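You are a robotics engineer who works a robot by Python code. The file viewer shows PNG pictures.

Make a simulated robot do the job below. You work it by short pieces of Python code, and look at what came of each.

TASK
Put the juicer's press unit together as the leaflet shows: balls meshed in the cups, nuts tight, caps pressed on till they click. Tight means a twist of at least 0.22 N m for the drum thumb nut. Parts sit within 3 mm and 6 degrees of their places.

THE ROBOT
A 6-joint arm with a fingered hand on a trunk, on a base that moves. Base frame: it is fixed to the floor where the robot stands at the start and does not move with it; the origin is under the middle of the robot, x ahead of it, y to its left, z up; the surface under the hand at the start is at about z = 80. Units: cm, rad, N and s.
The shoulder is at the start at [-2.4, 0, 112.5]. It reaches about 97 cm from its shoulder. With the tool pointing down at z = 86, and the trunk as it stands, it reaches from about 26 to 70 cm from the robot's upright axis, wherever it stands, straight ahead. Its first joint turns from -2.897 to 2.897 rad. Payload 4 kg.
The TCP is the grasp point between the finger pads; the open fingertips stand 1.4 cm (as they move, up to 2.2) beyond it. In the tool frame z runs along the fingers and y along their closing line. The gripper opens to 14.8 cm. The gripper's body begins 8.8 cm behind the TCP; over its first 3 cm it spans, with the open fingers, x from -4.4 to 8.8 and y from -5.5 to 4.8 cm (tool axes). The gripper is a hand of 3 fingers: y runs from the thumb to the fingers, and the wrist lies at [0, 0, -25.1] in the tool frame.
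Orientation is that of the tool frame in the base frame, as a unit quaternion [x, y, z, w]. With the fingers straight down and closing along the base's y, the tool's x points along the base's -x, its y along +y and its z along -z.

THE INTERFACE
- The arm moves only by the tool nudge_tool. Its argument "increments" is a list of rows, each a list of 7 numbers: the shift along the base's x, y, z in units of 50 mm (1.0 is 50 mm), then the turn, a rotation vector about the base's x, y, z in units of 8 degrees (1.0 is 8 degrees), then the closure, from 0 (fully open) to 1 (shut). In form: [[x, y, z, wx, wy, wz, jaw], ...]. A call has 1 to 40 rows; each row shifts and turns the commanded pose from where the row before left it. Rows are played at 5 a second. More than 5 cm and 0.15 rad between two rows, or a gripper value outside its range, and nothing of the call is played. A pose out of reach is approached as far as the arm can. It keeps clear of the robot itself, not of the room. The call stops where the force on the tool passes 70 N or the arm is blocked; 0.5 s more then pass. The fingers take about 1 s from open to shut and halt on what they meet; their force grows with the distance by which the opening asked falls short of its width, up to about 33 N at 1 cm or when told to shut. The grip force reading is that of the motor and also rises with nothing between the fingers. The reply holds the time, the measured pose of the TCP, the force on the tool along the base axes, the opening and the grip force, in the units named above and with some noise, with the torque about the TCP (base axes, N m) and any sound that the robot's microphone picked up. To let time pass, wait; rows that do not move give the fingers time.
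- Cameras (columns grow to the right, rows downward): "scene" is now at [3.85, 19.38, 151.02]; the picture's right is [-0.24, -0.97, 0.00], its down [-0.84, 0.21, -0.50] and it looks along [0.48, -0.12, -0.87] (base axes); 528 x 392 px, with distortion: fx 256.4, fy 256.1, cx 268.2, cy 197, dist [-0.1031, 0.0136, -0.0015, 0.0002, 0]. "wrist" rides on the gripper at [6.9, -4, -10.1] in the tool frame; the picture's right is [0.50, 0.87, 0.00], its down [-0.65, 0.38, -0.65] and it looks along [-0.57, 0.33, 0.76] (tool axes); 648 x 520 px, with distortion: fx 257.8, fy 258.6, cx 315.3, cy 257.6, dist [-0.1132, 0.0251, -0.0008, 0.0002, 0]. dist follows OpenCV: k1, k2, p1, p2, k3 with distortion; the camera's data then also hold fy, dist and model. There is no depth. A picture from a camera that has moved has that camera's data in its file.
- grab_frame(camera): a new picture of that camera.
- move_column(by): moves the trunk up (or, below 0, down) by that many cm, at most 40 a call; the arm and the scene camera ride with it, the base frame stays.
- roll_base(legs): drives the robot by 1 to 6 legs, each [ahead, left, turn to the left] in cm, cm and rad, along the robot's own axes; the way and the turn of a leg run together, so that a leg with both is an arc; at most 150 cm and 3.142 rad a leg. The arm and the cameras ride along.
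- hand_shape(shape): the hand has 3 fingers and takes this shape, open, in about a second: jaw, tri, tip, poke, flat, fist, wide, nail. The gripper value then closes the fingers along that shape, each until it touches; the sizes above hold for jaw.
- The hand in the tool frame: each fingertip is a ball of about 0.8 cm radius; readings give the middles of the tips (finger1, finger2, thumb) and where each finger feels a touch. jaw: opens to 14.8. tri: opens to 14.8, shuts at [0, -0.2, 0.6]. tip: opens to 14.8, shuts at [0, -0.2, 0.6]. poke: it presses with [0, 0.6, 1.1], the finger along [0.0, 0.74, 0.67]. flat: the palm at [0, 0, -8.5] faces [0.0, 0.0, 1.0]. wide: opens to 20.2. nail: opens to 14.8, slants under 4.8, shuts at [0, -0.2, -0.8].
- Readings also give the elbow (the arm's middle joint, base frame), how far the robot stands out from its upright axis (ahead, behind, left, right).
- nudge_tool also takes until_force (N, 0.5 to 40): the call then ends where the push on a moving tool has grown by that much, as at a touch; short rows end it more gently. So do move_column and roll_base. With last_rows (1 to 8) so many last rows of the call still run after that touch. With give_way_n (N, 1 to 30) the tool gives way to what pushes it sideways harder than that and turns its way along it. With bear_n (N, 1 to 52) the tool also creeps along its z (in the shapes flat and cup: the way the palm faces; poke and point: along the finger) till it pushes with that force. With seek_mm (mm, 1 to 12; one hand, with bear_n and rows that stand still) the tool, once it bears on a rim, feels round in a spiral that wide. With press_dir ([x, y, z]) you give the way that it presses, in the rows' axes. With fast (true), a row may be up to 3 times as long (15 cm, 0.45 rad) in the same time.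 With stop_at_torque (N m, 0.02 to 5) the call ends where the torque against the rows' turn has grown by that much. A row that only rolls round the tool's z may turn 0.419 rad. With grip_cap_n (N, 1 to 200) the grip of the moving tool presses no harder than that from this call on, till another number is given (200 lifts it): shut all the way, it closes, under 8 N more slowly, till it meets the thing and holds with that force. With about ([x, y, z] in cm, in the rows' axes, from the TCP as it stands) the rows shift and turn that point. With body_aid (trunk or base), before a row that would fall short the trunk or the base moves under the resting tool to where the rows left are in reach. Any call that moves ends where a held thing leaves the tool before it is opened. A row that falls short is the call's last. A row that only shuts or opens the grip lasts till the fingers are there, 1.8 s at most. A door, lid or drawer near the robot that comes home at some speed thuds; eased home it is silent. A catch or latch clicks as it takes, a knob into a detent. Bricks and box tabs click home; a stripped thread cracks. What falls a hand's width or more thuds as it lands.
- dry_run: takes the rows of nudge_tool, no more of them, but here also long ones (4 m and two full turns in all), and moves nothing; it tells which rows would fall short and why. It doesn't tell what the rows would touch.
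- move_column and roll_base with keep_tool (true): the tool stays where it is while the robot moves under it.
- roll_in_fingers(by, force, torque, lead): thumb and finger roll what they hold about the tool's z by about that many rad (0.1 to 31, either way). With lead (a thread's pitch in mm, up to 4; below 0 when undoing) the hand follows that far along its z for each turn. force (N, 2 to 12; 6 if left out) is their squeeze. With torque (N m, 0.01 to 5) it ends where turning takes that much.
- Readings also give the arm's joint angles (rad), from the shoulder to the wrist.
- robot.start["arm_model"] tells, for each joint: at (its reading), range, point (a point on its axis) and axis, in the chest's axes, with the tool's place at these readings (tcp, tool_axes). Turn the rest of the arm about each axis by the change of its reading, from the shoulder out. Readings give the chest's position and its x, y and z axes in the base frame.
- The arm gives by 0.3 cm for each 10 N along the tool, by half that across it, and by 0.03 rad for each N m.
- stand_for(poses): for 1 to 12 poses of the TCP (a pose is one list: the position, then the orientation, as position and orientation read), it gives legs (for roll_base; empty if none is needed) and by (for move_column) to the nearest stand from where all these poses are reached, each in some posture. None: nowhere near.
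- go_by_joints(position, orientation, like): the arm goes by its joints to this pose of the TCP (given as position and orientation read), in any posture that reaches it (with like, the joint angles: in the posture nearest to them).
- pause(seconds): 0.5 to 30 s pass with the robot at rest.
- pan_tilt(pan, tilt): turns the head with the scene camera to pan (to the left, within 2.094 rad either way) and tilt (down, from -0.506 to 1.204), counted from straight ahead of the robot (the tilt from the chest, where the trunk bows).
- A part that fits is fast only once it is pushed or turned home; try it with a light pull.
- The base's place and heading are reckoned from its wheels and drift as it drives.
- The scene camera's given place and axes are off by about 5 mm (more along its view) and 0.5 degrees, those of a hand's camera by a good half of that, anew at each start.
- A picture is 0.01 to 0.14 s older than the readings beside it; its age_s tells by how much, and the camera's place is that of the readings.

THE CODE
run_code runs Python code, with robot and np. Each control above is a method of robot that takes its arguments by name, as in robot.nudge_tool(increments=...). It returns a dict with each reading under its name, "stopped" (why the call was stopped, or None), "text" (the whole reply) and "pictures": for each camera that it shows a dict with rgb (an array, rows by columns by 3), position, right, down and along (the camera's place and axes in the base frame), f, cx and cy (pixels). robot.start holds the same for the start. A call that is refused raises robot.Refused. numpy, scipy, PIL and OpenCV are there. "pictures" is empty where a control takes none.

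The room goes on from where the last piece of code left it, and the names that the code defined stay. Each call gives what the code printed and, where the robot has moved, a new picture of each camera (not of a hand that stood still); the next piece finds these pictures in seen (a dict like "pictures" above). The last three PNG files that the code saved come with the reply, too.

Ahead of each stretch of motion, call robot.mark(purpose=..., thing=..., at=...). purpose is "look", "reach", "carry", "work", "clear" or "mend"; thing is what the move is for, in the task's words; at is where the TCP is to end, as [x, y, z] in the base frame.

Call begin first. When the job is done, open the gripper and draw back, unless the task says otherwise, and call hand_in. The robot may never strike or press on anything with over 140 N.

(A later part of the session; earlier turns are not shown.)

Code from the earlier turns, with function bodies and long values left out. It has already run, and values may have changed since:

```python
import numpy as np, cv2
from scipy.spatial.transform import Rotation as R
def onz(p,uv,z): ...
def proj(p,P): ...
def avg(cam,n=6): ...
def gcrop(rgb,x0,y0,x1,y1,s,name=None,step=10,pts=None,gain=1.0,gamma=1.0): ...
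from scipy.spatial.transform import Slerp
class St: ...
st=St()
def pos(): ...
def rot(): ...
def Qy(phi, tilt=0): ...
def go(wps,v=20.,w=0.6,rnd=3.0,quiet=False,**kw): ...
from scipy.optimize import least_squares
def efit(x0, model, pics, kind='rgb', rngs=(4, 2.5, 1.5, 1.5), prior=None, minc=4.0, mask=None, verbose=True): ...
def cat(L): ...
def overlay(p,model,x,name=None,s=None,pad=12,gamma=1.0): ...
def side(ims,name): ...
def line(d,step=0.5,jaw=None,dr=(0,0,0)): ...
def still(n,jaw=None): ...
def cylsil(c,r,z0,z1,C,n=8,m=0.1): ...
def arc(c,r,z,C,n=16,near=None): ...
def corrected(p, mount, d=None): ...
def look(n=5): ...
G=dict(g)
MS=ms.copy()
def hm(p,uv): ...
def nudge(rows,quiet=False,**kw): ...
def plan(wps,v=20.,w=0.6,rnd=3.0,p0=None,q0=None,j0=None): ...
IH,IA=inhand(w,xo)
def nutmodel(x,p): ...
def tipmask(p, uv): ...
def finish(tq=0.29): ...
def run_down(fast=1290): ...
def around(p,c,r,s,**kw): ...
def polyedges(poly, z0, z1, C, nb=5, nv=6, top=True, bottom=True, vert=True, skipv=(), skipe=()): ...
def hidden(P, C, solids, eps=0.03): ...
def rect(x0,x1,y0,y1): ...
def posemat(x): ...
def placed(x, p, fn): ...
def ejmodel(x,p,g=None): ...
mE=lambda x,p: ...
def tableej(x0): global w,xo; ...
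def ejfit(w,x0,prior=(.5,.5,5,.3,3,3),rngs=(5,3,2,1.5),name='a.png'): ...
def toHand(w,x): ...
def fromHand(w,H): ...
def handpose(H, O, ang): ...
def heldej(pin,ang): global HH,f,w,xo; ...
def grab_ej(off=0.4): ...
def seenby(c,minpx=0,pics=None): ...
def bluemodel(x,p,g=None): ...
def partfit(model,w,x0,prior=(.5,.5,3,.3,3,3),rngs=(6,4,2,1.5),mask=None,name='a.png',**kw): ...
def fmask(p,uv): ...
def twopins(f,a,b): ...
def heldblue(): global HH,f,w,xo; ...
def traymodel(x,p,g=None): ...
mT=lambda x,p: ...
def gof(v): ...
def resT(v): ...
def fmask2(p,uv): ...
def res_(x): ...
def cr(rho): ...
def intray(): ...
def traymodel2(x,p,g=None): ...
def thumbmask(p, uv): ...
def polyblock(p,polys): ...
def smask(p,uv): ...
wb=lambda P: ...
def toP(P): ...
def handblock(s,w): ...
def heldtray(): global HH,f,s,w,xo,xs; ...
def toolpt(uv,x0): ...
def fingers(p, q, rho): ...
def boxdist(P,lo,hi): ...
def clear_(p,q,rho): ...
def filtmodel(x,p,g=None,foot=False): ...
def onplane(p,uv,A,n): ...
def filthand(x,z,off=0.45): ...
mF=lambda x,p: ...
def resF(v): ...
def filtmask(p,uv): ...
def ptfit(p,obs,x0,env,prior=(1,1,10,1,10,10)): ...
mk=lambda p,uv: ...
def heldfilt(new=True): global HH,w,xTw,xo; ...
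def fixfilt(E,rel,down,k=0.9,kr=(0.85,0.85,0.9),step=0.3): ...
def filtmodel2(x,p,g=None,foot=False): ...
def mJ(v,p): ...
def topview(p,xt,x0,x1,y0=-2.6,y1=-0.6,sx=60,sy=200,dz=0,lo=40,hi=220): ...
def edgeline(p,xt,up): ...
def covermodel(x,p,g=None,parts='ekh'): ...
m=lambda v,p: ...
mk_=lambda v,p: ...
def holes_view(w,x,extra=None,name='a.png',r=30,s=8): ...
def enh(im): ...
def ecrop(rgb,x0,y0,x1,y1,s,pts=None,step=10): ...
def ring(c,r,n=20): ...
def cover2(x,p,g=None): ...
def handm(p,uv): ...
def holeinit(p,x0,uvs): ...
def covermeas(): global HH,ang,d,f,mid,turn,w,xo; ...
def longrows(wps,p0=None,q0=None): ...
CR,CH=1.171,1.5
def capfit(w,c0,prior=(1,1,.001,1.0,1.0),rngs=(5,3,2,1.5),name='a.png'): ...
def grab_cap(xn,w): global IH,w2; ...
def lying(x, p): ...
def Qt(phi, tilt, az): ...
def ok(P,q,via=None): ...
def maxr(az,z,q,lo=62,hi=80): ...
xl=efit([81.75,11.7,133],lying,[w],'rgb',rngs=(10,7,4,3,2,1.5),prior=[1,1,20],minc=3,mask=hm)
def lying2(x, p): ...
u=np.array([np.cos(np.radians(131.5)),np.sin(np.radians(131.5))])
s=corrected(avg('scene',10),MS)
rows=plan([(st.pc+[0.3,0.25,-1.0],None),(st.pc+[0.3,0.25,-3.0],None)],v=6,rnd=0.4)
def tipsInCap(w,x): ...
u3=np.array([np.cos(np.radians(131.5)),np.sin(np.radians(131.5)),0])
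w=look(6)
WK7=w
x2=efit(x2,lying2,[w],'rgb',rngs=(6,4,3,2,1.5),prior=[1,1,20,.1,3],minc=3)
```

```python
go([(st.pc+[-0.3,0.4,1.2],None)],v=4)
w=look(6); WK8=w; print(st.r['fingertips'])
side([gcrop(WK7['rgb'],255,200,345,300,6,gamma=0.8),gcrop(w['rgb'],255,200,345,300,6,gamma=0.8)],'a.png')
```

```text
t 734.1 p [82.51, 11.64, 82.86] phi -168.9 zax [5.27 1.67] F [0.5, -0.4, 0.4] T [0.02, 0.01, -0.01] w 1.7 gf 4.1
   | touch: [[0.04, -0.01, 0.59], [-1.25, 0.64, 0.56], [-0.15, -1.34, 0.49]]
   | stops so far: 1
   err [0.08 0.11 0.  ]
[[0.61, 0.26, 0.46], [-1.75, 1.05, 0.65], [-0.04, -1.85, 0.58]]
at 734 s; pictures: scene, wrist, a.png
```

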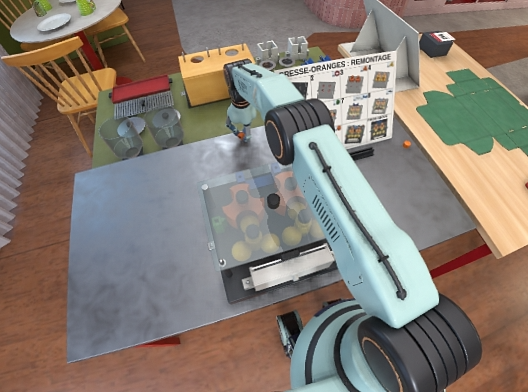

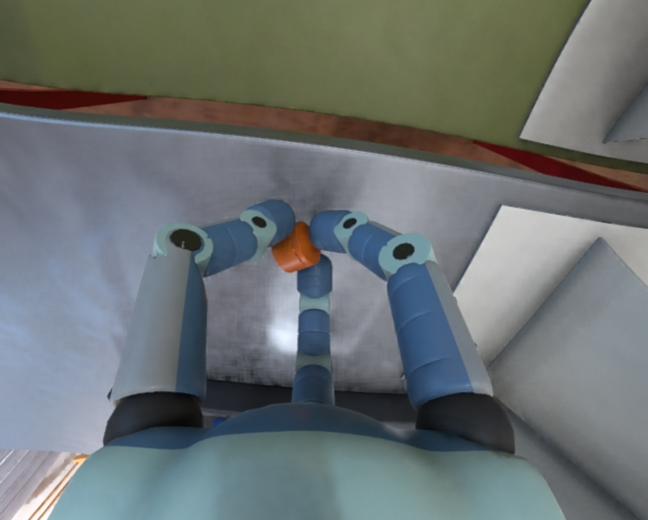

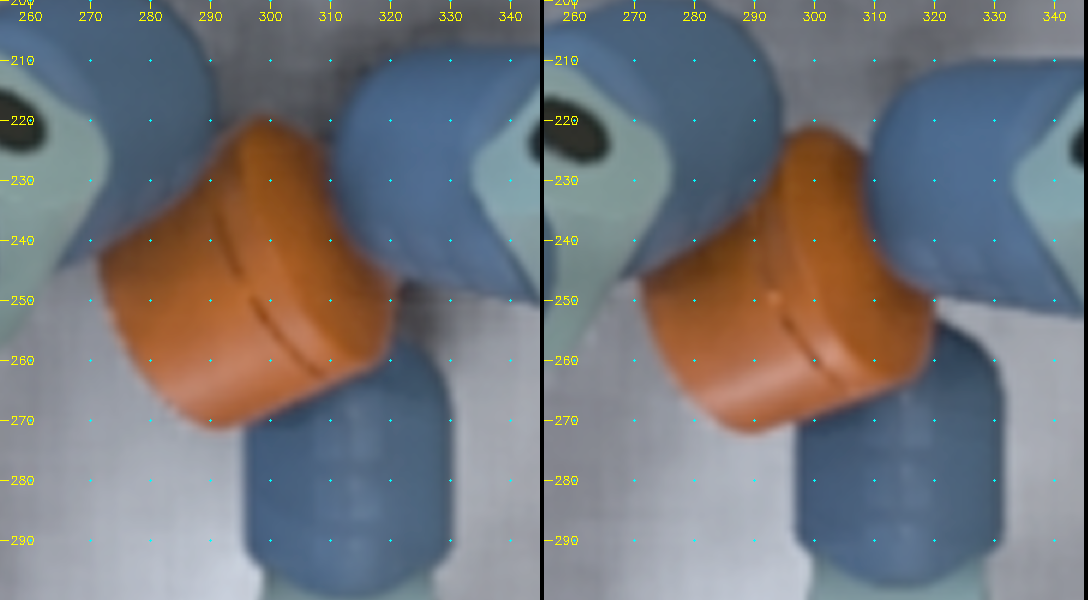

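```python
def lying3(x,p):
    a=np.radians(x[2]); th=np.radians(x[4]); u=np.array([np.cos(a)*np.cos(th),np.sin(a)*np.cos(th),-np.sin(th)]); l=np.array([-np.sin(a),np.cos(a),0]); M=np.c_[l,np.cross(-u,l),-u]
    O=np.array([x[0],x[1],x[3]]); C=(np.asarray(p['position'])-O)@M
    L=cylsil([0,0],CR-.02,0,1.4,C,8,0.1)+[arc([0,0],CR-.04,0.03,C,40,0.02),arc([0,0],CR-.04,1.45,C,40,-1)]
    P,T,v=cat(L); P=P@M.T+O; return P,T@M.T,v
def orange(p,uv):
    im=p['rgb'].astype(float); o=(im[...,0]-im[...,2]>45).astype(np.uint8); blue=((im[...,2]-im[...,0]>22)&(im[...,0]<125)).astype(np.uint8)
    return np.ones(len(uv),bool)
def capbits(w,x0):
    # hand-picked points: open rim, groove
    pass
rim=np.array([[271.2,246.5],[272.5,252],[275.5,259.5],[280,266.5],[285,271],[289.5,272.3]])
grv=np.array([[292.2,240],[293.2,247],[295.8,254],[299.5,259.5],[304,264]])
sil=np.array([[295,271],[302,269],[309,266.2],[315,263.8]])
far=np.array([[300,221.5],[304,222.5],[307.5,226],[319.6,251],[319.3,257]])
def circpts(x,h,r,n=240):
    a=np.radians(x[2]); th=np.radians(x[4]); u=np.array([np.cos(a)*np.cos(th),np.sin(a)*np.cos(th),-np.sin(th)]); l=np.array([-np.sin(a),np.cos(a),0]); m=np.cross(u,l); t=np.linspace(0,2*np.pi,n)[:,None]
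    return np.array([x[0],x[1],x[3]])-u*h+r*(np.cos(t)*l+np.sin(t)*m)
def dist(uv,Q): return np.min(np.linalg.norm(uv[:,None]-Q[None],axis=2),1)
def res(x):
    return np.r_[dist(rim,proj(w,circpts(x,0.03,1.14))),dist(grv,proj(w,circpts(x,1.13,1.15))),dist(far,proj(w,circpts(x,1.45,1.12))),(x[3]-x00[3])/0.15]
pp=w['tcp']+w['q'].apply([-0.895,-0.4,0.6]); x00=np.r_[pp[:2]+1.0*u3[:2],131,pp[2],0]
r_=least_squares(res,x00,diff_step=None,x_scale=[.1,.1,3,.1,3],jac='3-point'); x3=r_.x; print(x3,np.abs(r_.fun).round(1)); print(tipsInCap(w,x3))
gcrop(w['rgb'],255,200,345,300,8,'a.png',gamma=0.8,pts=proj(w,np.vstack([circpts(x3,0.03,1.14,40),circpts(x3,1.13,1.15,40),circpts(x3,1.45,1.12,40)])))
```

```text
[ 81.65  13.04 130.07  82.39   7.14] [0.7 0.7 0.6 0.6 0.4 0.2 1.4 0.4 0.3 0.1 0.2 0.1 0.1 0.2 0.8 0.3 1.2]
[[ 2.29  0.11 -0.24]
 [ 0.64  1.97 -0.46]
 [ 0.65 -1.37 -0.09]]
at 734 s; pictures: a.png
```

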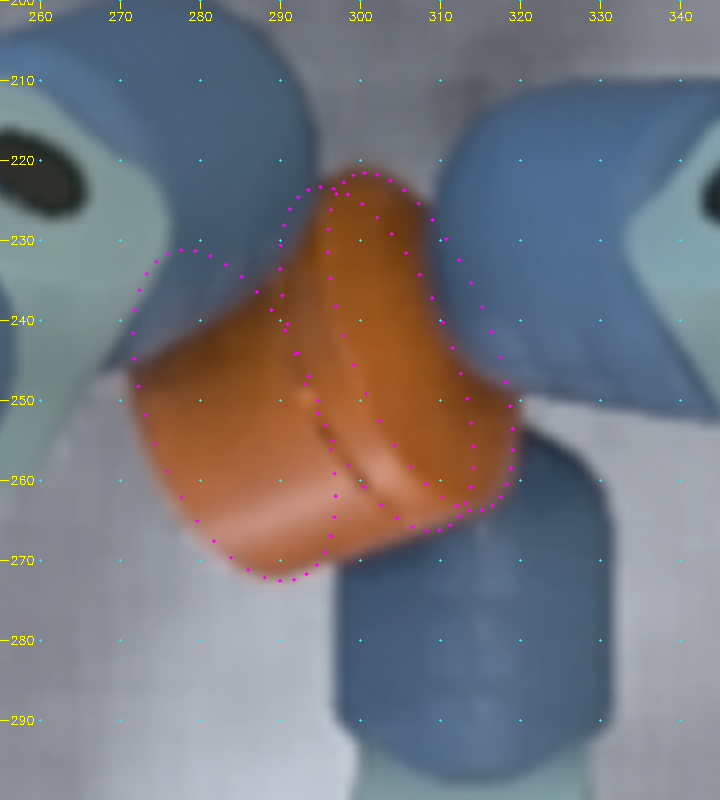

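```python
Pp=np.array([-0.895,-0.4,0.6]); al=131.
qS=Qt(al+60,55,al); qM=Qt(al+60,28,al)
Tm=np.array([79.3,17.6,82.4])-qM.apply(Pp); Tf=np.array([76,24,82.1])-qS.apply(Pp)
rows=plan([(Tm,qM),(Tf,qS)],v=9,w=0.62,rnd=1.0)+line([0,0,-0.7],0.35)
tx=robot.dry_run(increments=rows)['text']; print(len(rows),tx[:300])
if tx.startswith('every'):
    robot.mark(purpose='mend',thing='first orange cap: stand it upright',at=[float(a) for a in Tf-[0,0,0.7]])
    nudge(rows)
    w=look(4); WK9=w; print(st.r['fingertips'], w['tcp']+w['q'].apply(w['tips']))
    side([gcrop(WK8['rgb'],255,200,345,300,6,gamma=0.8),gcrop(w['rgb'],255,200,345,300,6,gamma=0.8)],'a.png')
```

```text
13 would fall short: row 8, 9, 10 (row 8: joint 6 at its end (1 is at the shoulder); short by 0.7 cm and 0.052 rad; another posture of the arm reaches the last pose; with body_aid the robot looks for a place from which the rows are in reach)
fingertips at the last pose, as now bent (base frame): [[76.7
at 734 s; pictures: scene, wrist
```

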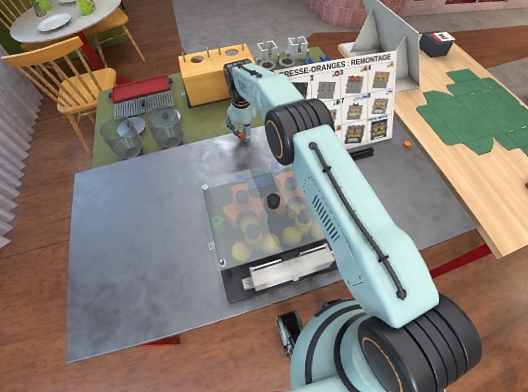

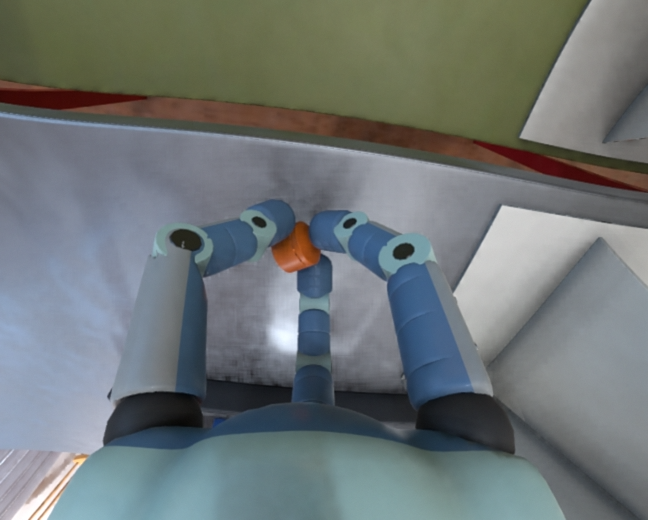

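```python
print(st.r['joint angles'])
def boxd(P,lo,hi): 
    L=toP(P); return np.linalg.norm(np.maximum(0,np.maximum(np.array(lo)-L,L-np.array(hi))))
def clear(T,q):
    out=[]
    for d_,r_ in ((4,7.0),(10,5.8),(14,5.8),(19,5),(25.1,5.5)):
        P=T+q.apply([0,0,-d_]); out.append(min(boxd(P,[G['x0'],-G['yw'],79],[G['x1'],G['yw'],83.4]),boxd(P,[-12.6,-17.2,83],[11.4,17.2,96]))-r_)
    return np.round(out,1)
for al,xy in ((140,(76,25)),(150,(75,28)),(150,(73,32)),(160,(73,32)),(160,(70,36)),(170,(70,38))):
    qS=Qt(al+60,55,al); qM=Qt((al+131)/2+60,28,(al+131)/2)
    Tf=np.array([*xy,82.1])-qS.apply(Pp); Tm=np.r_[(np.array(xy)+[82,12.4])/2+[0.5,0],82.4]-qM.apply(Pp)
    rows=plan([(Tm,qM),(Tf,qS)],v=12,w=0.62,rnd=1.0)+line([0,0,-0.7],0.35)
    print(al,xy,len(rows),clear(Tm,qM),clear(Tf,qS),round(np.hypot(xy[0]-12.77,xy[1]+1.13),1),robot.dry_run(increments=rows)['text'][:110].replace('\n',' | '))
```

```text
[-0.168, 1.22, 0.0, 0.597, -0.009, 1.098, 2.073]
140 (76, 25) 13 [10.  11.4 12.5 12.7 12.5] [5.3 4.5 4.9 5.8 5.9] 68.4 would fall short: row 8, 9, 10 (row 8: joint 6 at its end (1 is at the shoulder); short by 0.6 cm and 0.035 ra
150 (75, 28) 13 [ 9.5 10.8 11.9 11.8 11.6] [4.1 3.6 4.5 4.7 5.2] 68.7 would fall short: row 8, 9, 10, 13 (row 8: joint 6 at its end (1 is at the shoulder); short by 0.8 cm and 0.05
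150 (73, 32) 14 [ 8.6 10.1 11.3 11.  10.9] [3.6 4.8 6.4 7.5 9.1] 68.7 would fall short: row 9, 10, 11 (row 9: joint 6 at its end (1 is at the shoulder); short by 1.6 cm and 0.07 ra
160 (73, 32) 14 [ 8.6  9.9 11.  10.5 10.4] [3.1 3.7 4.4 4.9 6. ] 68.7 would fall short: row 9, 10, 11 (row 9: joint 6 at its end (1 is at the shoulder); short by 1.8 cm and 0.087 r
160 (70, 36) 16 [7.2 8.8 9.6 9.2 9.5] [ 3.7  6.2  6.8  8.6 10.2] 68.2 would fall short: row 10, 11, 12, 13 (row 10: joint 6 at its end (1 is at the shoulder); short by 1.2 cm and 0
170 (70, 38) 17 [7.2 8.7 9.4 8.9 9.1] [4.9 6.7 6.7 8.  8.8] 69.3 would fall short: row 11, 12, 13, 14 (row 11: joint 6 at its end (1 is at the shoulder); short by 1.7 cm and 0
at 734 s; pictures: scene, wrist
```

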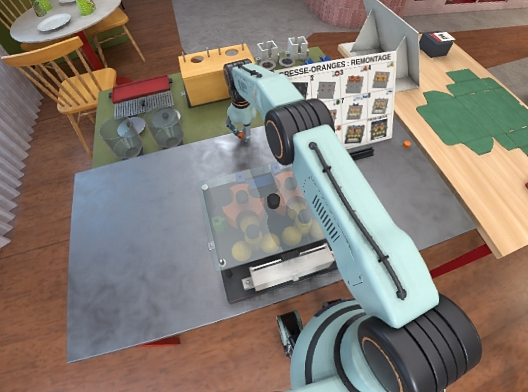

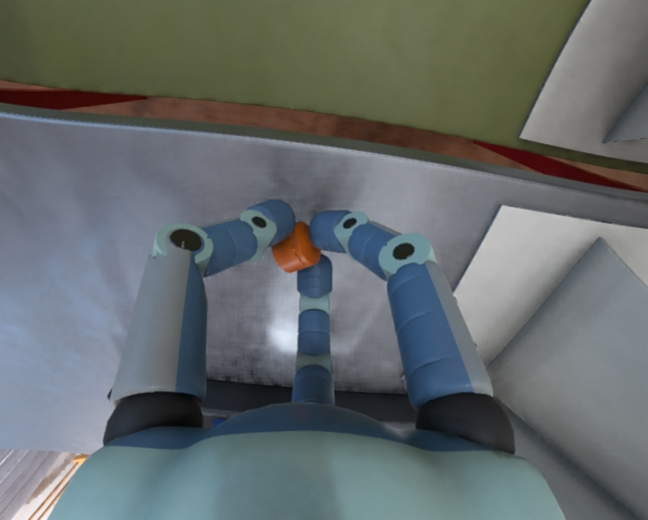

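```python
ucap=w['q'].inv().apply([np.cos(np.radians(130))*np.cos(np.radians(5)),np.sin(np.radians(130))*np.cos(np.radians(5)),-np.sin(np.radians(5))])
for al,xy,t,ex in ((131,(76,24),50,0),(131,(76,24),52,4),(131,(76,24),54,8),(140,(77,23),52,0),(140,(77,23),52,4),(140,(77,22),54,6),(125,(76,22),52,4),(125,(76,22),54,7)):
    qS=Qt(al+60+ex,t,al); qM=Qt((al+131)/2+60+ex/2,t/2+1,(al+131)/2)
    Tf=np.array([*xy,82.1])-qS.apply(Pp); Tm=np.r_[(np.array(xy)+[82,12.4])/2+[0.5,0],82.4]-qM.apply(Pp)
    rows=plan([(Tm,qM),(Tf,qS)],v=12,w=0.62,rnd=1.0)+line([0,0,-0.7],0.35)
    print(al,xy,t,ex,'pitch',round(np.degrees(np.arcsin(-qS.apply(ucap)[2])),1),len(rows),clear(Tf,qS),round(np.hypot(xy[0]-12.77,xy[1]+1.13),1),robot.dry_run(increments=rows)['text'][:110].replace('\n',' | '))
```

```text
131 (76, 24) 50 0 pitch 52.9 12 [5.8 5.9 6.5 7.7 7.9] 68.0 would fall short: row 8, 9 (row 8: joint 6 at its end (1 is at the shoulder); short by 0.9 cm and 0.052 rad; a
131 (76, 24) 52 4 pitch 54.7 12 [5.8 5.6 6.2 7.7 8. ] 68.0 would fall short: row 9 (row 9: joint 6 at its end (1 is at the shoulder); short by 1.2 cm and 0.07 rad; anoth
131 (76, 24) 54 8 pitch 56.2 13 [5.7 5.4 5.9 7.7 8.1] 68.0 would fall short: row 10 (row 10: joint 6 at its end (1 is at the shoulder); short by 0.5 cm and 0.035 rad; an
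140 (77, 23) 52 0 pitch 54.9 12 [6.3 5.6 5.5 5.7 4.7] 68.6 would fall short: row 8, 9, 11 (row 8: joint 6 at its end (1 is at the shoulder); short by 1.1 cm and 0.087 ra
140 (77, 23) 52 4 pitch 54.7 12 [6.3 5.6 5.5 5.7 4.8] 68.6 would fall short: row 8, 9 (row 8: joint 6 at its end (1 is at the shoulder); short by 0.4 cm and 0.035 rad; a
140 (77, 22) 54 6 pitch 56.5 13 [6.2 5.3 5.  5.2 3.9] 68.3 would fall short: row 9, 10 (row 9: joint 6 at its end (1 is at the shoulder); short by 0.7 cm and 0.052 rad; 
125 (76, 22) 52 4 pitch 54.7 12 [5.9 6.1 6.5 8.2 8.3] 67.3 would fall short: row 8, 9 (row 8: joint 6 at its end (1 is at the shoulder); short by 0.3 cm and 0.017 rad; a
125 (76, 22) 54 7 pitch 56.4 12 [5.9 5.9 6.2 8.2 8.4] 67.3 would fall short: row 9 (row 9: joint 6 at its end (1 is at the shoulder); short by 0.6 cm and 0.035 rad; anot
at 734 s; pictures: scene, wrist
```

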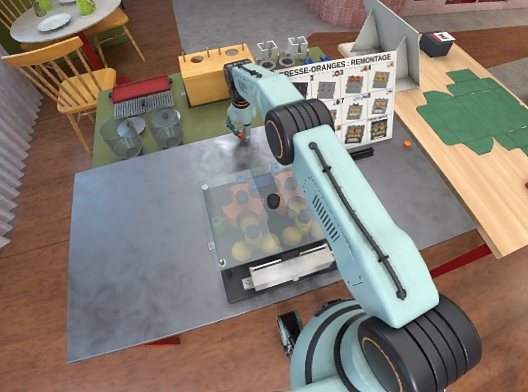

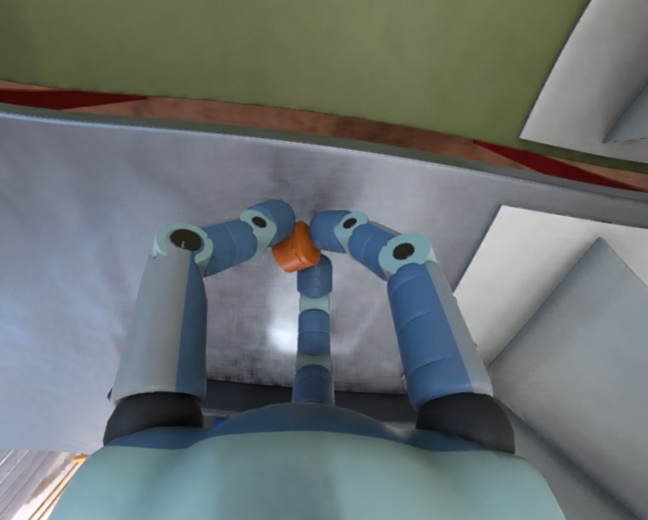

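```python
AM=robot.start['arm_model']; A_at=np.array(AM['at']); A_pt=np.array(AM['point'],float); A_ax=np.array(AM['axis'],float)
def fk(j):
    Rm=np.eye(3); t=np.zeros(3); pts=[]
    for i in range(7):
        pts.append(Rm@A_pt[i]+t)
        if np.linalg.norm(A_ax[i])<0.5: continue
        Ri=R.from_rotvec(A_ax[i]/np.linalg.norm(A_ax[i])*(j[i]-A_at[i])).as_matrix(); t=t+Rm@(A_pt[i]-Ri@A_pt[i]); Rm=Rm@Ri
    Cp=np.array(st.r['chest position']); Ca=np.array(st.r['chest axes']).T
    return Cp+Ca@(Rm@AM['tcp']+t), R.from_matrix(Ca@Rm@np.array(AM['tool_axes']).T), np.array([Cp+Ca@p for p in pts])
j0=np.array(st.r['joint angles']); P_,Q_,pts=fk(j0); print(P_,pos(),np.degrees((Q_*rot().inv()).magnitude()))
def ik(P,Q,j):
    def res(x):
        p,q,_=fk(np.r_[x[:2],0,x[2:]]); return np.r_[p-P,(q*Q.inv()).as_rotvec()*20]
    s=least_squares(res,np.r_[j[:2],j[3:]]); return np.r_[s.x[:2],0,s.x[2:]],np.abs(s.fun).max()
def track(rows,pr=True):
    p_=st.pc.copy(); q_=st.qc; j=np.array(st.r['joint angles']); J=[]
    for r_ in rows:
        p_=p_+np.array(r_[:3])*5; q_=R.from_rotvec(np.array(r_[3:6])*np.radians(8))*q_; j,e=ik(p_,q_,j); J.append(j)
        if pr: print(p_.round(1),j.round(2),round(e,2))
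    return np.array(J)
al,xy,t,ex=131,(76,24),55,0
qS=Qt(al+60+ex,t,al); qM=Qt((al+131)/2+60+ex/2,t/2+1,(al+131)/2)
Tf=np.array([*xy,82.1])-qS.apply(Pp); Tm=np.r_[(np.array(xy)+[82,12.4])/2+[0.5,0],82.4]-qM.apply(Pp)
rows=plan([(Tm,qM),(Tf,qS)],v=12,w=0.62,rnd=1.0)+line([0,0,-0.7],0.35)
J=track(rows); print(robot.dry_run(increments=rows)['text'])
```

```text
[82.49 11.59 82.89] [82.51 11.64 82.86] 0.055388807110365354
[82.3 11.8 82.9] [-0.17  1.19  0.    0.66 -0.02  1.05  2.09] 0.0
[82.  12.6 83. ] [-0.21  1.16  0.    0.73 -0.1   1.    2.16] 0.0
[81.5 14.  83.1] [-0.26  1.13  0.    0.81 -0.25  0.94  2.3 ] 0.0
[80.9 15.5 83.2] [-0.33  1.11  0.    0.87 -0.42  0.92  2.46] 0.0
[80.3 17.  83.3] [-0.39  1.12  0.    0.89 -0.58  0.93  2.62] 0.0
[79.5 18.5 83.4] [-0.45  1.13  0.    0.92 -0.74  0.96  2.78] 0.0
[78.6 20.  83.3] [-0.51  1.14  0.    0.96 -0.89  0.99  2.94] 0.0
[77.7 21.5 83.3] [-0.56  1.17  0.    0.96 -1.02  1.05  3.07] 0.0
[76.8 22.9 83.3] [-0.61  1.21  0.    0.95 -1.12  1.12  3.16] 0.0
[76.3 23.7 83.2] [-0.64  1.24  0.    0.93 -1.17  1.17  3.2 ] 0.0
[76.1 24.  83.2] [-0.64  1.25  0.    0.92 -1.19  1.19  3.22] 0.0
[76.1 24.  82.9] [-0.64  1.26  0.    0.91 -1.19  1.19  3.22] 0.0
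[76.1 24.  82.5] [-0.64  1.26  0.    0.9  -1.19  1.19  3.22] 0.0
would fall short: row 8, 9, 10 (row 8: joint 6 at its end (1 is at the shoulder); short by 0.6 cm and 0.035 rad; another posture of the arm reaches the last pose; with body_aid the robot looks for a place from which the rows are in reach)
fingertips at the last pose, as now bent (base frame): [[76.7, 23.5, 82.8], [74.8, 22.9, 81.5], [77.4, 25.1, 81.4]]
at 734 s; pictures: scene, wrist
```

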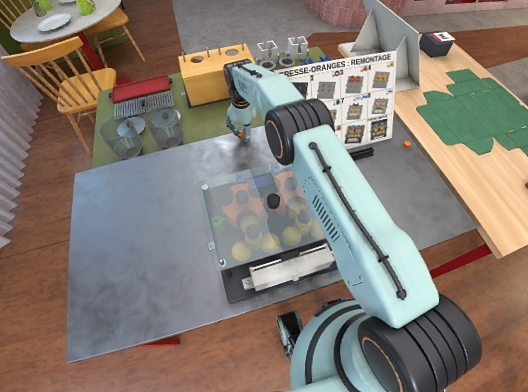

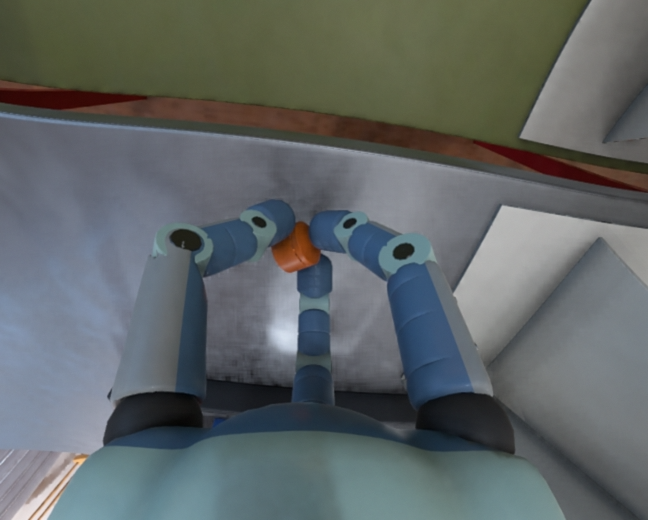

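```python
res_=[]
for xy in ((77,14),(78,16),(77,18),(79,18),(77,21)):
  for al in (105,120,135,150):
    for t in (52,56):
      for ex in (0,6,12):
        qS=Qt(al+60+ex,t,al); Tf=np.array([*xy,81.5])-qS.apply(Pp)
        j,e=ik(Tf,qS,np.array([-0.6,1.2,0,0.9,-1.1,1.1,3.0]))
        c=clear(Tf,qS).min()
        if e<0.05 and j[6]<2.97 and j[3]>0.25 and c>2.5: res_.append((round(np.degrees(np.arcsin(-qS.apply(ucap)[2])),1),ex,xy,al,t,j.round(2).tolist(),c))
for r_ in sorted(res_,key=lambda a:(a[1],-a[0])): print(r_)
```

```text
(np.float64(57.1), 12, (79, 18), 120, 56, [-0.55, 1.41, 0.0, 0.57, -1.1, 1.34, 2.88], np.float64(8.1))
(np.float64(57.1), 12, (77, 21), 120, 56, [-0.6, 1.42, 0.0, 0.57, -1.08, 1.38, 2.91], np.float64(6.8))
(np.float64(53.4), 12, (77, 14), 105, 52, [-0.49, 1.48, 0.0, 0.36, -0.94, 1.52, 2.87], np.float64(7.4))
(np.float64(53.4), 12, (78, 16), 120, 52, [-0.52, 1.27, 0.0, 0.82, -1.07, 1.23, 2.96], np.float64(7.7))
(np.float64(53.4), 12, (77, 18), 120, 52, [-0.55, 1.28, 0.0, 0.8, -1.06, 1.25, 2.97], np.float64(6.9))
(np.float64(53.4), 12, (79, 18), 120, 52, [-0.54, 1.37, 0.0, 0.62, -1.04, 1.29, 2.87], np.float64(8.8))
(np.float64(53.4), 12, (77, 21), 120, 52, [-0.59, 1.37, 0.0, 0.63, -1.02, 1.33, 2.9], np.float64(7.1))
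at 734 s; pictures: none, as the robot has not moved
```

```python
al,xy,t,ex=120,(78,20),54,11
qS=Qt(al+60+ex,t,al); qM=R.concatenate([st.qc,qS]); qM=Slerp([0,1],qM)(0.5)
Tf=np.array([*xy,81.75])-qS.apply(Pp); Tm=np.r_[(np.array(xy)+[82,12.4])/2,82.5]-qM.apply(Pp)
rows=plan([(Tm,qM),(Tf,qS)],v=9,w=0.62,rnd=1.0)
J=track(rows,False); print(J[-1].round(2),'pitch',np.degrees(np.arcsin(-qS.apply(ucap)[2])))
tx=robot.dry_run(increments=rows)['text']; print(len(rows),tx[:300])
if tx.startswith('every'):
    robot.mark(purpose='mend',thing='first orange cap: stand it upright',at=[float(a) for a in Tf])
    nudge(rows)
    w=look(4); WK9=w; print(st.r['fingertips'], w['tcp']+w['q'].apply(w['tips']))
    side([gcrop(WK8['rgb'],255,200,345,300,6,gamma=0.8),gcrop(w['rgb'],255,200,345,300,6,gamma=0.8)],'a.png')
```

```text
[-0.58  1.4   0.    0.57 -1.05  1.35  2.89] pitch 55.51205030709678
11 every row is in reach
fingertips at the last pose, as now bent (base frame): [[78.9, 19.5, 83.1], [76.7, 19.0, 82.1], [79.5, 21.0, 81.5]]
t 736.7 p [78.35, 20.13, 82.88] phi 176.6 zax [ 22.92 -40.56] F [-0.5, 0.1, -0.2] T [0.04, -0.01, -0.02] w 1.7 gf 3.9
   | touch: [[0.01, 0.0, 0.57], [-1.25, 0.61, 0.61], [-0.18, -1.43, 0.54]]
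   | stops so far: 1
   err [0.07 0.04 0.02]
[[0.51, 0.25, 0.57], [-1.69, 1.05, 0.61], [-0.04, -1.85, 0.58]] [[78.87 19.52 82.99]
 [76.77 19.05 82.06]
 [79.41 21.02 81.52]]
at 737 s; pictures: scene, wrist, a.png
```

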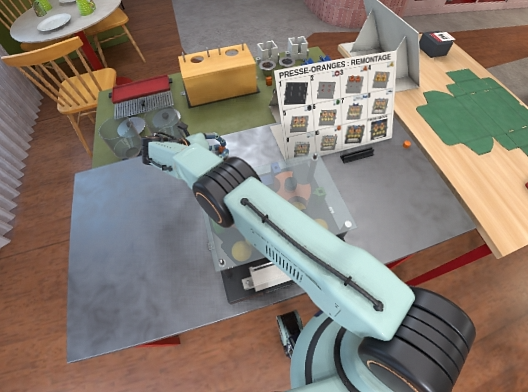

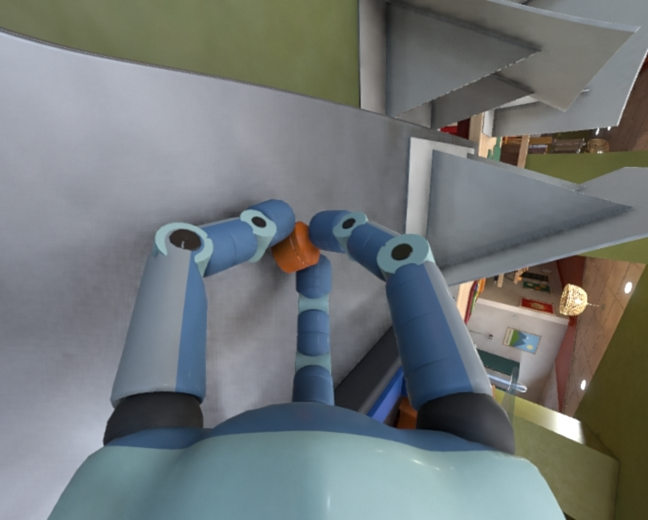

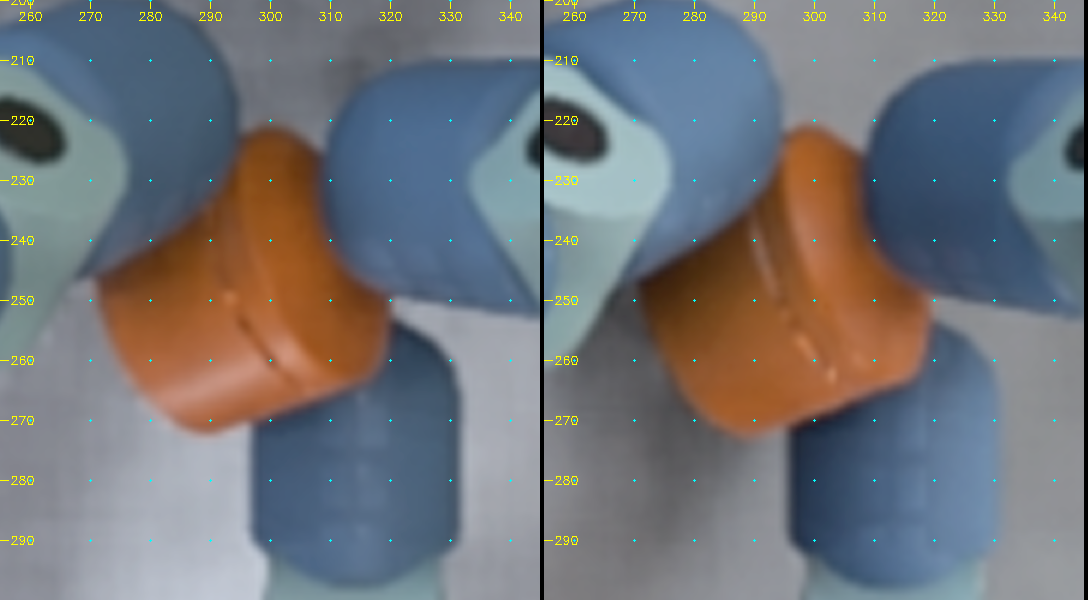

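```python
rimH=WK8['q'].inv().apply(circpts(x3,0,1.17,60)-WK8['tcp']); rimW=w['tcp']+w['q'].apply(rimH); print('lowest rim',rimW[rimW[:,2].argmin()], 'centre',rimW.mean(0))
nudge(line([0,0,-0.8],0.16),until_force=1.8)
w=look(3); print((w['tcp']+w['q'].apply(rimH))[:,2].min(), (w['tcp']+w['q'].apply(w['tips']))[:,2])
gcrop(w['rgb'],235,180,365,320,6,'a.png',gamma=0.8)
```

```text
lowest rim [78.69 19.95 80.66] centre [77.94 20.6  81.29]
t 738.0 p [78.54, 20.08, 82.49] phi 176.6 zax [ 22.91 -40.51] F [-0.7, 0.1, 0.3] T [0.01, -0.01, 0.0] w 1.74 gf 4.2
   | touch: [[0.04, -0.03, 0.62], [-1.3, 0.65, 0.61], [-0.19, -1.38, 0.54]]
   | stops so far: 1
   | stopped in row 4: the force on the tool changed by as much as was asked; the commanded pose now lies on the row's line, as far along as the tool got
   err [ 0.26 -0.01  0.  ]
80.27477045779456 [82.71 81.66 81.14]
at 738 s; pictures: scene, wrist, a.png
```

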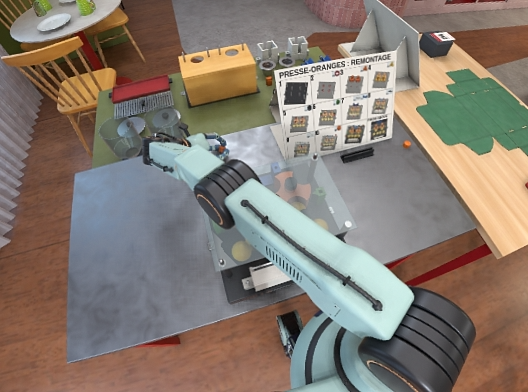

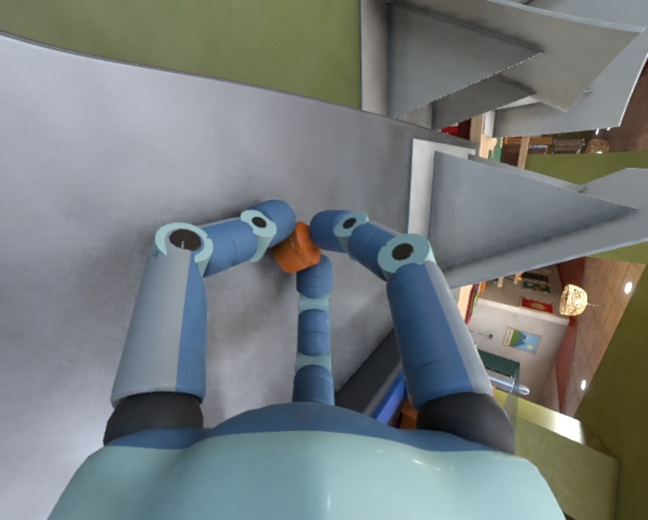

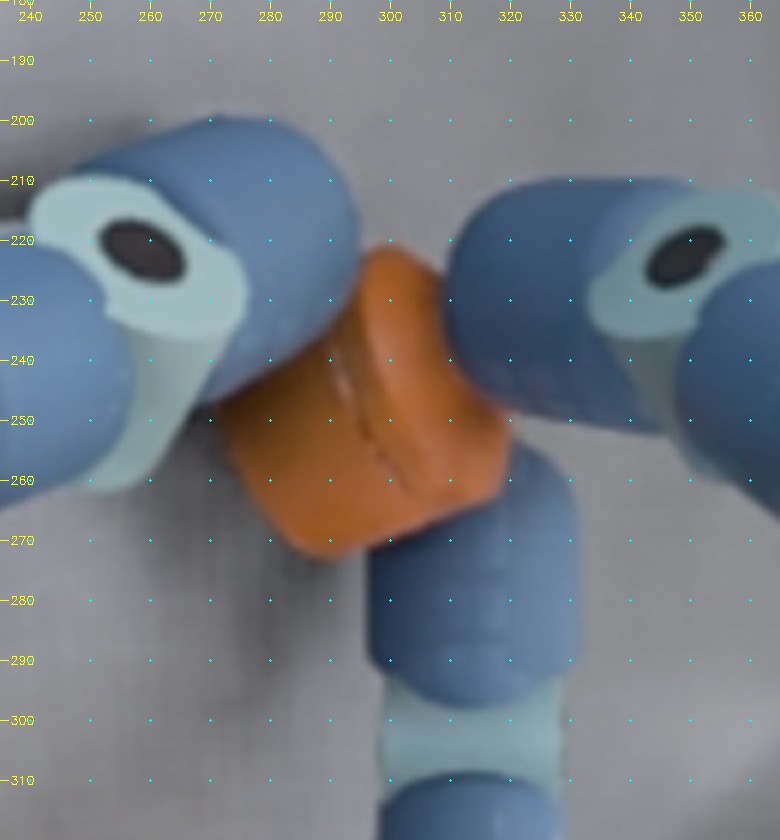

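```python
nudge(still(1,cr(2.25))+line([0,0,0.2],0.1,jaw=cr(2.65))+still(1,cr(2.65)))
w=look(6); WK10=w
gcrop(w['rgb'],235,180,365,320,6,'a.png',gamma=0.8)
```

```text
t 739.6 p [78.22, 20.13, 82.74] phi 176.6 zax [ 23.01 -40.55] F [-0.7, -0.3, 2.6] T [0.01, -0.04, -0.04] w 3.77 gf 0.1
   | touch: [-, -, [-0.47, -3.0, 1.5]]
   | stops so far: 1
   err [-0.06  0.04  0.05]
at 740 s; pictures: scene, wrist, a.png
```

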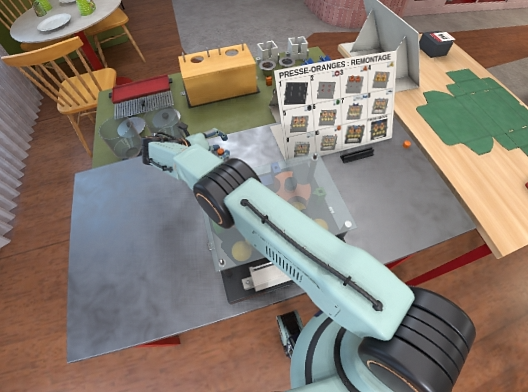

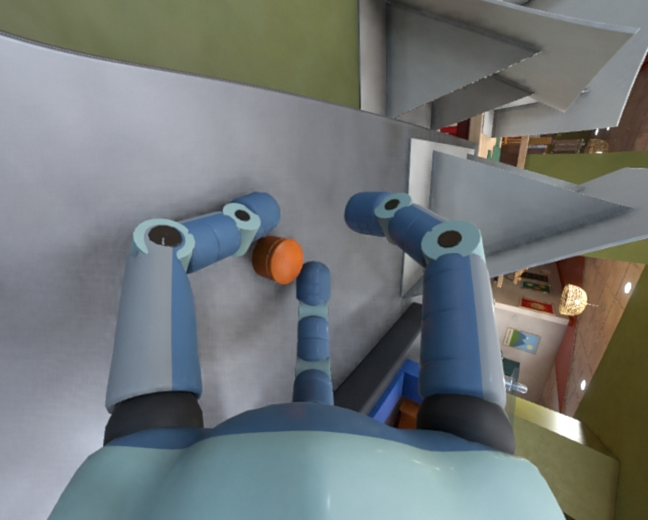

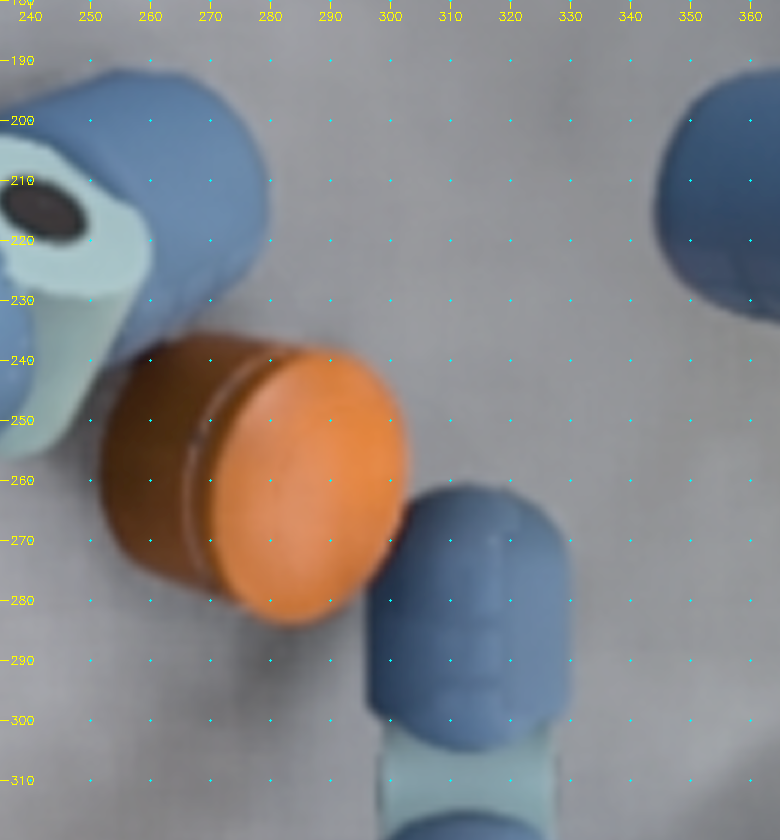

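```python
m=lambda x,p: nutmodel(np.r_[x,CR,CH],p)
c0=onz(w,np.array([286.,261]),81.5); print(c0)
xk=efit([c0[0],c0[1],80.0,0,0],m,[w],'rgb',rngs=(5,3,2,1.5),prior=[1,1,.15,3,3],minc=3); overlay(w,m,xk,'a.png',gamma=0.8)
print(w['tcp']+w['q'].apply(w['tips']), np.hypot(xk[0]-12.77,xk[1]+1.13))
qV=Qy(-140)
def rotabout(q0,q1,s): return Slerp([0,1],R.concatenate([q0,q1]))(s)
wps=[(st.pc+[0,0,1.6],None,cr(2.75)),(np.r_[xk[:2]+[0.1,0],85.0],rotabout(st.qc,qV,0.5),cr(2.9)),(np.r_[xk[:2]+[0.1,0.1],84.0],qV,cr(2.9))]
rows=plan(wps,v=10,w=0.65,rnd=0.8); J=track(rows,False); print(J[:,6].max(),J[:,3].min(),len(rows),robot.dry_run(increments=rows)['text'][:200])
```

```text
[77.47 20.87 81.5 ]
fit [77.411, 20.757, 80.005, -0.029, 0.117] n 63 med|r| 0.13 inl 0.95
[[79.65 18.62 84.55]
 [76.01 18.94 81.71]
 [79.71 21.62 80.95]] 68.24588612119373
2.8966735066459255 0.5754658707605984 12 every row is in reach
fingertips at the last pose, as now bent (base frame): [[80.1, 19.9, 83.4], [75.5, 19.2, 83.4], [77.1, 23.5, 83.4]]
at 740 s; pictures: scene, wrist, a.png
```

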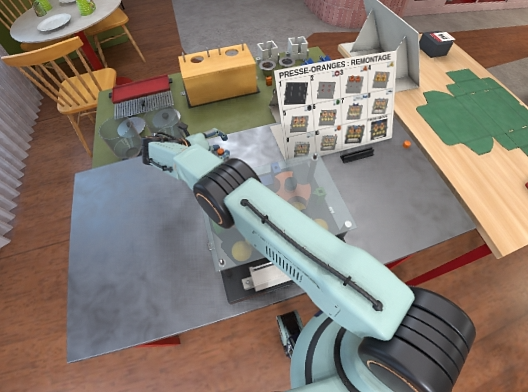

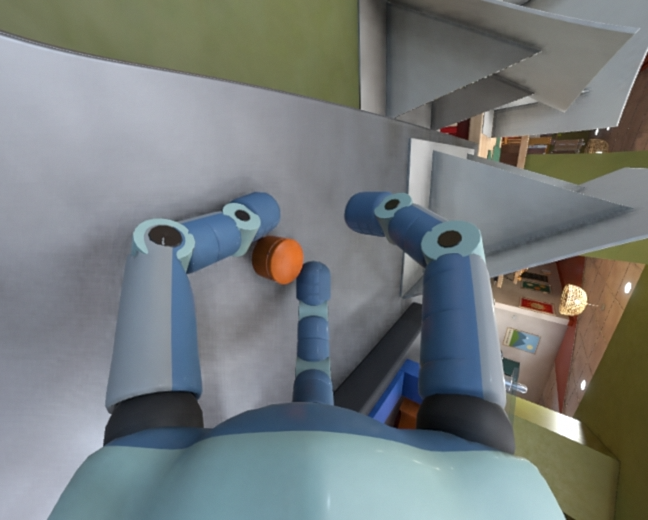

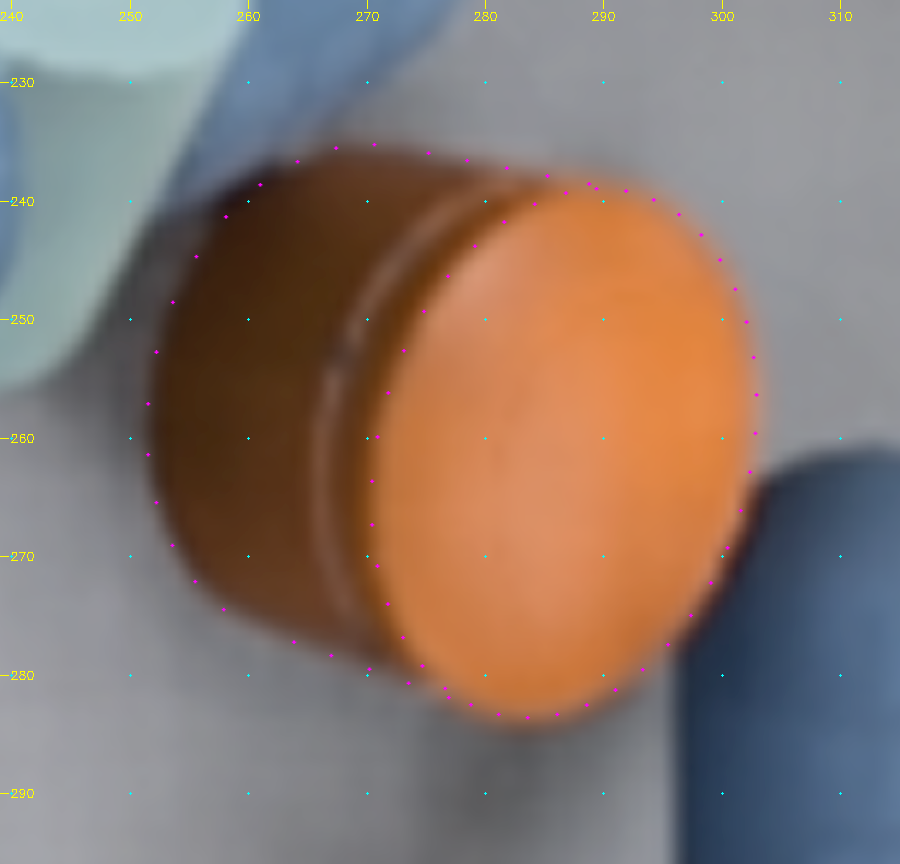

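```python
robot.mark(purpose='reach',thing='first orange cap',at=[float(xk[0]),float(xk[1]),81.5])
nudge(rows)
w=look(8); WK11=w
xn=efit([xk[0],xk[1],80.0,0,0],m,[w],'rgb',rngs=(8,5,3,2,1.5),mask=hm,prior=[1,1,.05,.001,.001]); overlay(w,m,xn,'a.png',gamma=0.8); print('cap-tcp',xn[:3]-w['tcp'])
```

```text
t 742.5 p [77.59, 20.77, 84.11] phi -140.4 zax [ 0.3  -0.78] F [0.4, -0.4, 0.8] T [-0.01, 0.02, 0.01] w 4.14 gf 0.0
   | stops so far: 1
   err [ 0.08 -0.09  0.11]
fit [77.464, 20.899, 80.041, 0.0, -0.0] n 50 med|r| 0.08 inl 0.98
cap-tcp [-0.13  0.13 -4.07]
at 742 s; pictures: scene, wrist, a.png
```

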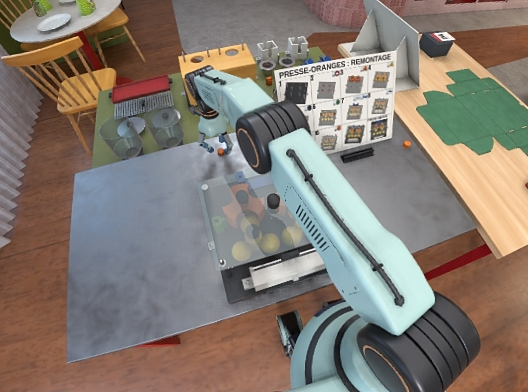

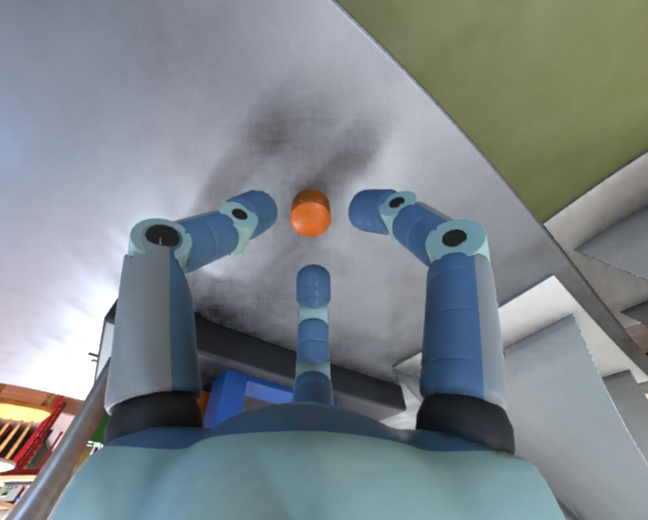

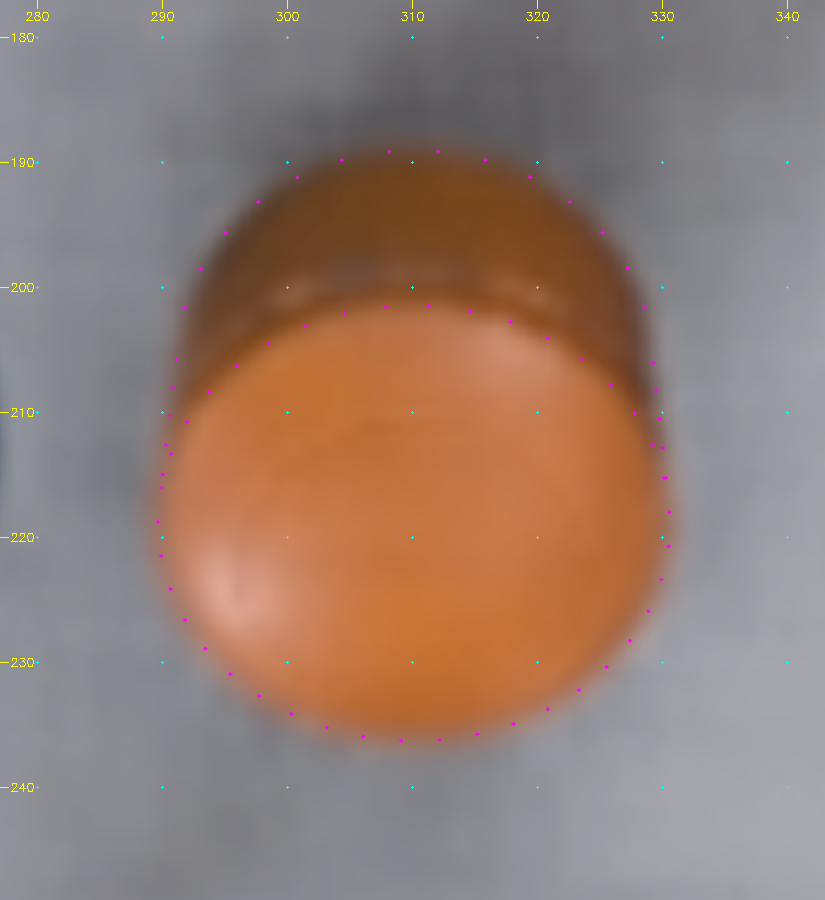

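```python
def grab_cap(xn,w):
    global IH,wa,wb
    d=xn[:3]-w['tcp']
    rows=plan([(st.pc+[d[0]*0.9,d[1]*0.9,-0.8],None),(st.pc+[d[0]*0.9,d[1]*0.9,d[2]+1.8],None,cr(2.5))],v=7,rnd=0.4)
    nudge(rows,quiet=True)
    nudge(line([0,0,-0.5],0.17),until_force=2.5)
    nudge(still(3,1.0),grip_cap_n=6)
    wa=look(3); print(st.r['fingertips'])
    go([(st.pc+[0,0,1.3],None)],v=4)
    wb=look(5); print(st.r['fingertips'])
    side([gcrop(wa['rgb'],270,195,360,290,6,gamma=0.8),gcrop(wb['rgb'],270,195,360,290,6,gamma=0.8)],'b.png')
    hz=wa['tcp'][2]-xn[2]
    x=capfit(wb,wb['tcp']-[0,0,hz],prior=(1,1,.1,2,2)); IH=wb['q'].inv().apply(x[:3]-wb['tcp']); print('hz',hz,'in hand',IH)
grab_cap(xn,w)
```

```text
t 745.0 p [77.58, 20.7, 81.49] phi -140.4 zax [ 0.3  -0.78] F [0.5, 0.0, 0.1] T [-0.02, 0.02, 0.02] w 3.54 gf 0.1
   | touch: [-, [-2.43, 0.82, 1.53], -]
   | stops so far: 1
   | stopped in row 3: the force on the tool changed by as much as was asked; the commanded pose now lies on the row's line, as far along as the tool got
   err [ 0.18 -0.27  0.  ]
t 746.2 p [77.58, 20.7, 81.49] phi -140.4 zax [ 0.3  -0.78] F [0.5, -0.1, 0.4] T [-0.01, -0.01, 0.01] w 1.77 gf 5.8
   | mean force: [0.05, 0.12, 1.27]
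   | touch: [[0.9, 0.57, 0.57], [-0.98, 0.62, 0.63], [-0.11, -1.29, 0.65]]
   | stops so far: 1
   err [ 0.18 -0.27  0.  ]
[[1.51, 0.84, 0.64], [-1.51, 0.7, 0.56], [-0.05, -1.86, 0.58]]
t 747.4 p [77.4, 20.91, 82.69] phi -140.4 zax [ 0.3  -0.78] F [-0.6, -0.3, -0.2] T [0.0, -0.04, 0.01] w 1.89 gf 5.4
   | touch: [[0.89, 0.57, 0.44], [-0.98, 0.6, 0.59], [-0.21, -1.23, 0.56]]
   | stops so far: 1
   err [ 0.   -0.06 -0.1 ]
[[1.51, 0.84, 0.64], [-1.51, 0.7, 0.56], [0.0, -1.7, 0.61]]
fit [77.43, 20.972, 81.196, -1.909, -1.393] n 24 med|r| 0.09 inl 0.96
hz 1.4488180664378376 in hand [ 0.04 -0.08  1.49]
at 747 s; pictures: scene, wrist, b.png, a.png
```

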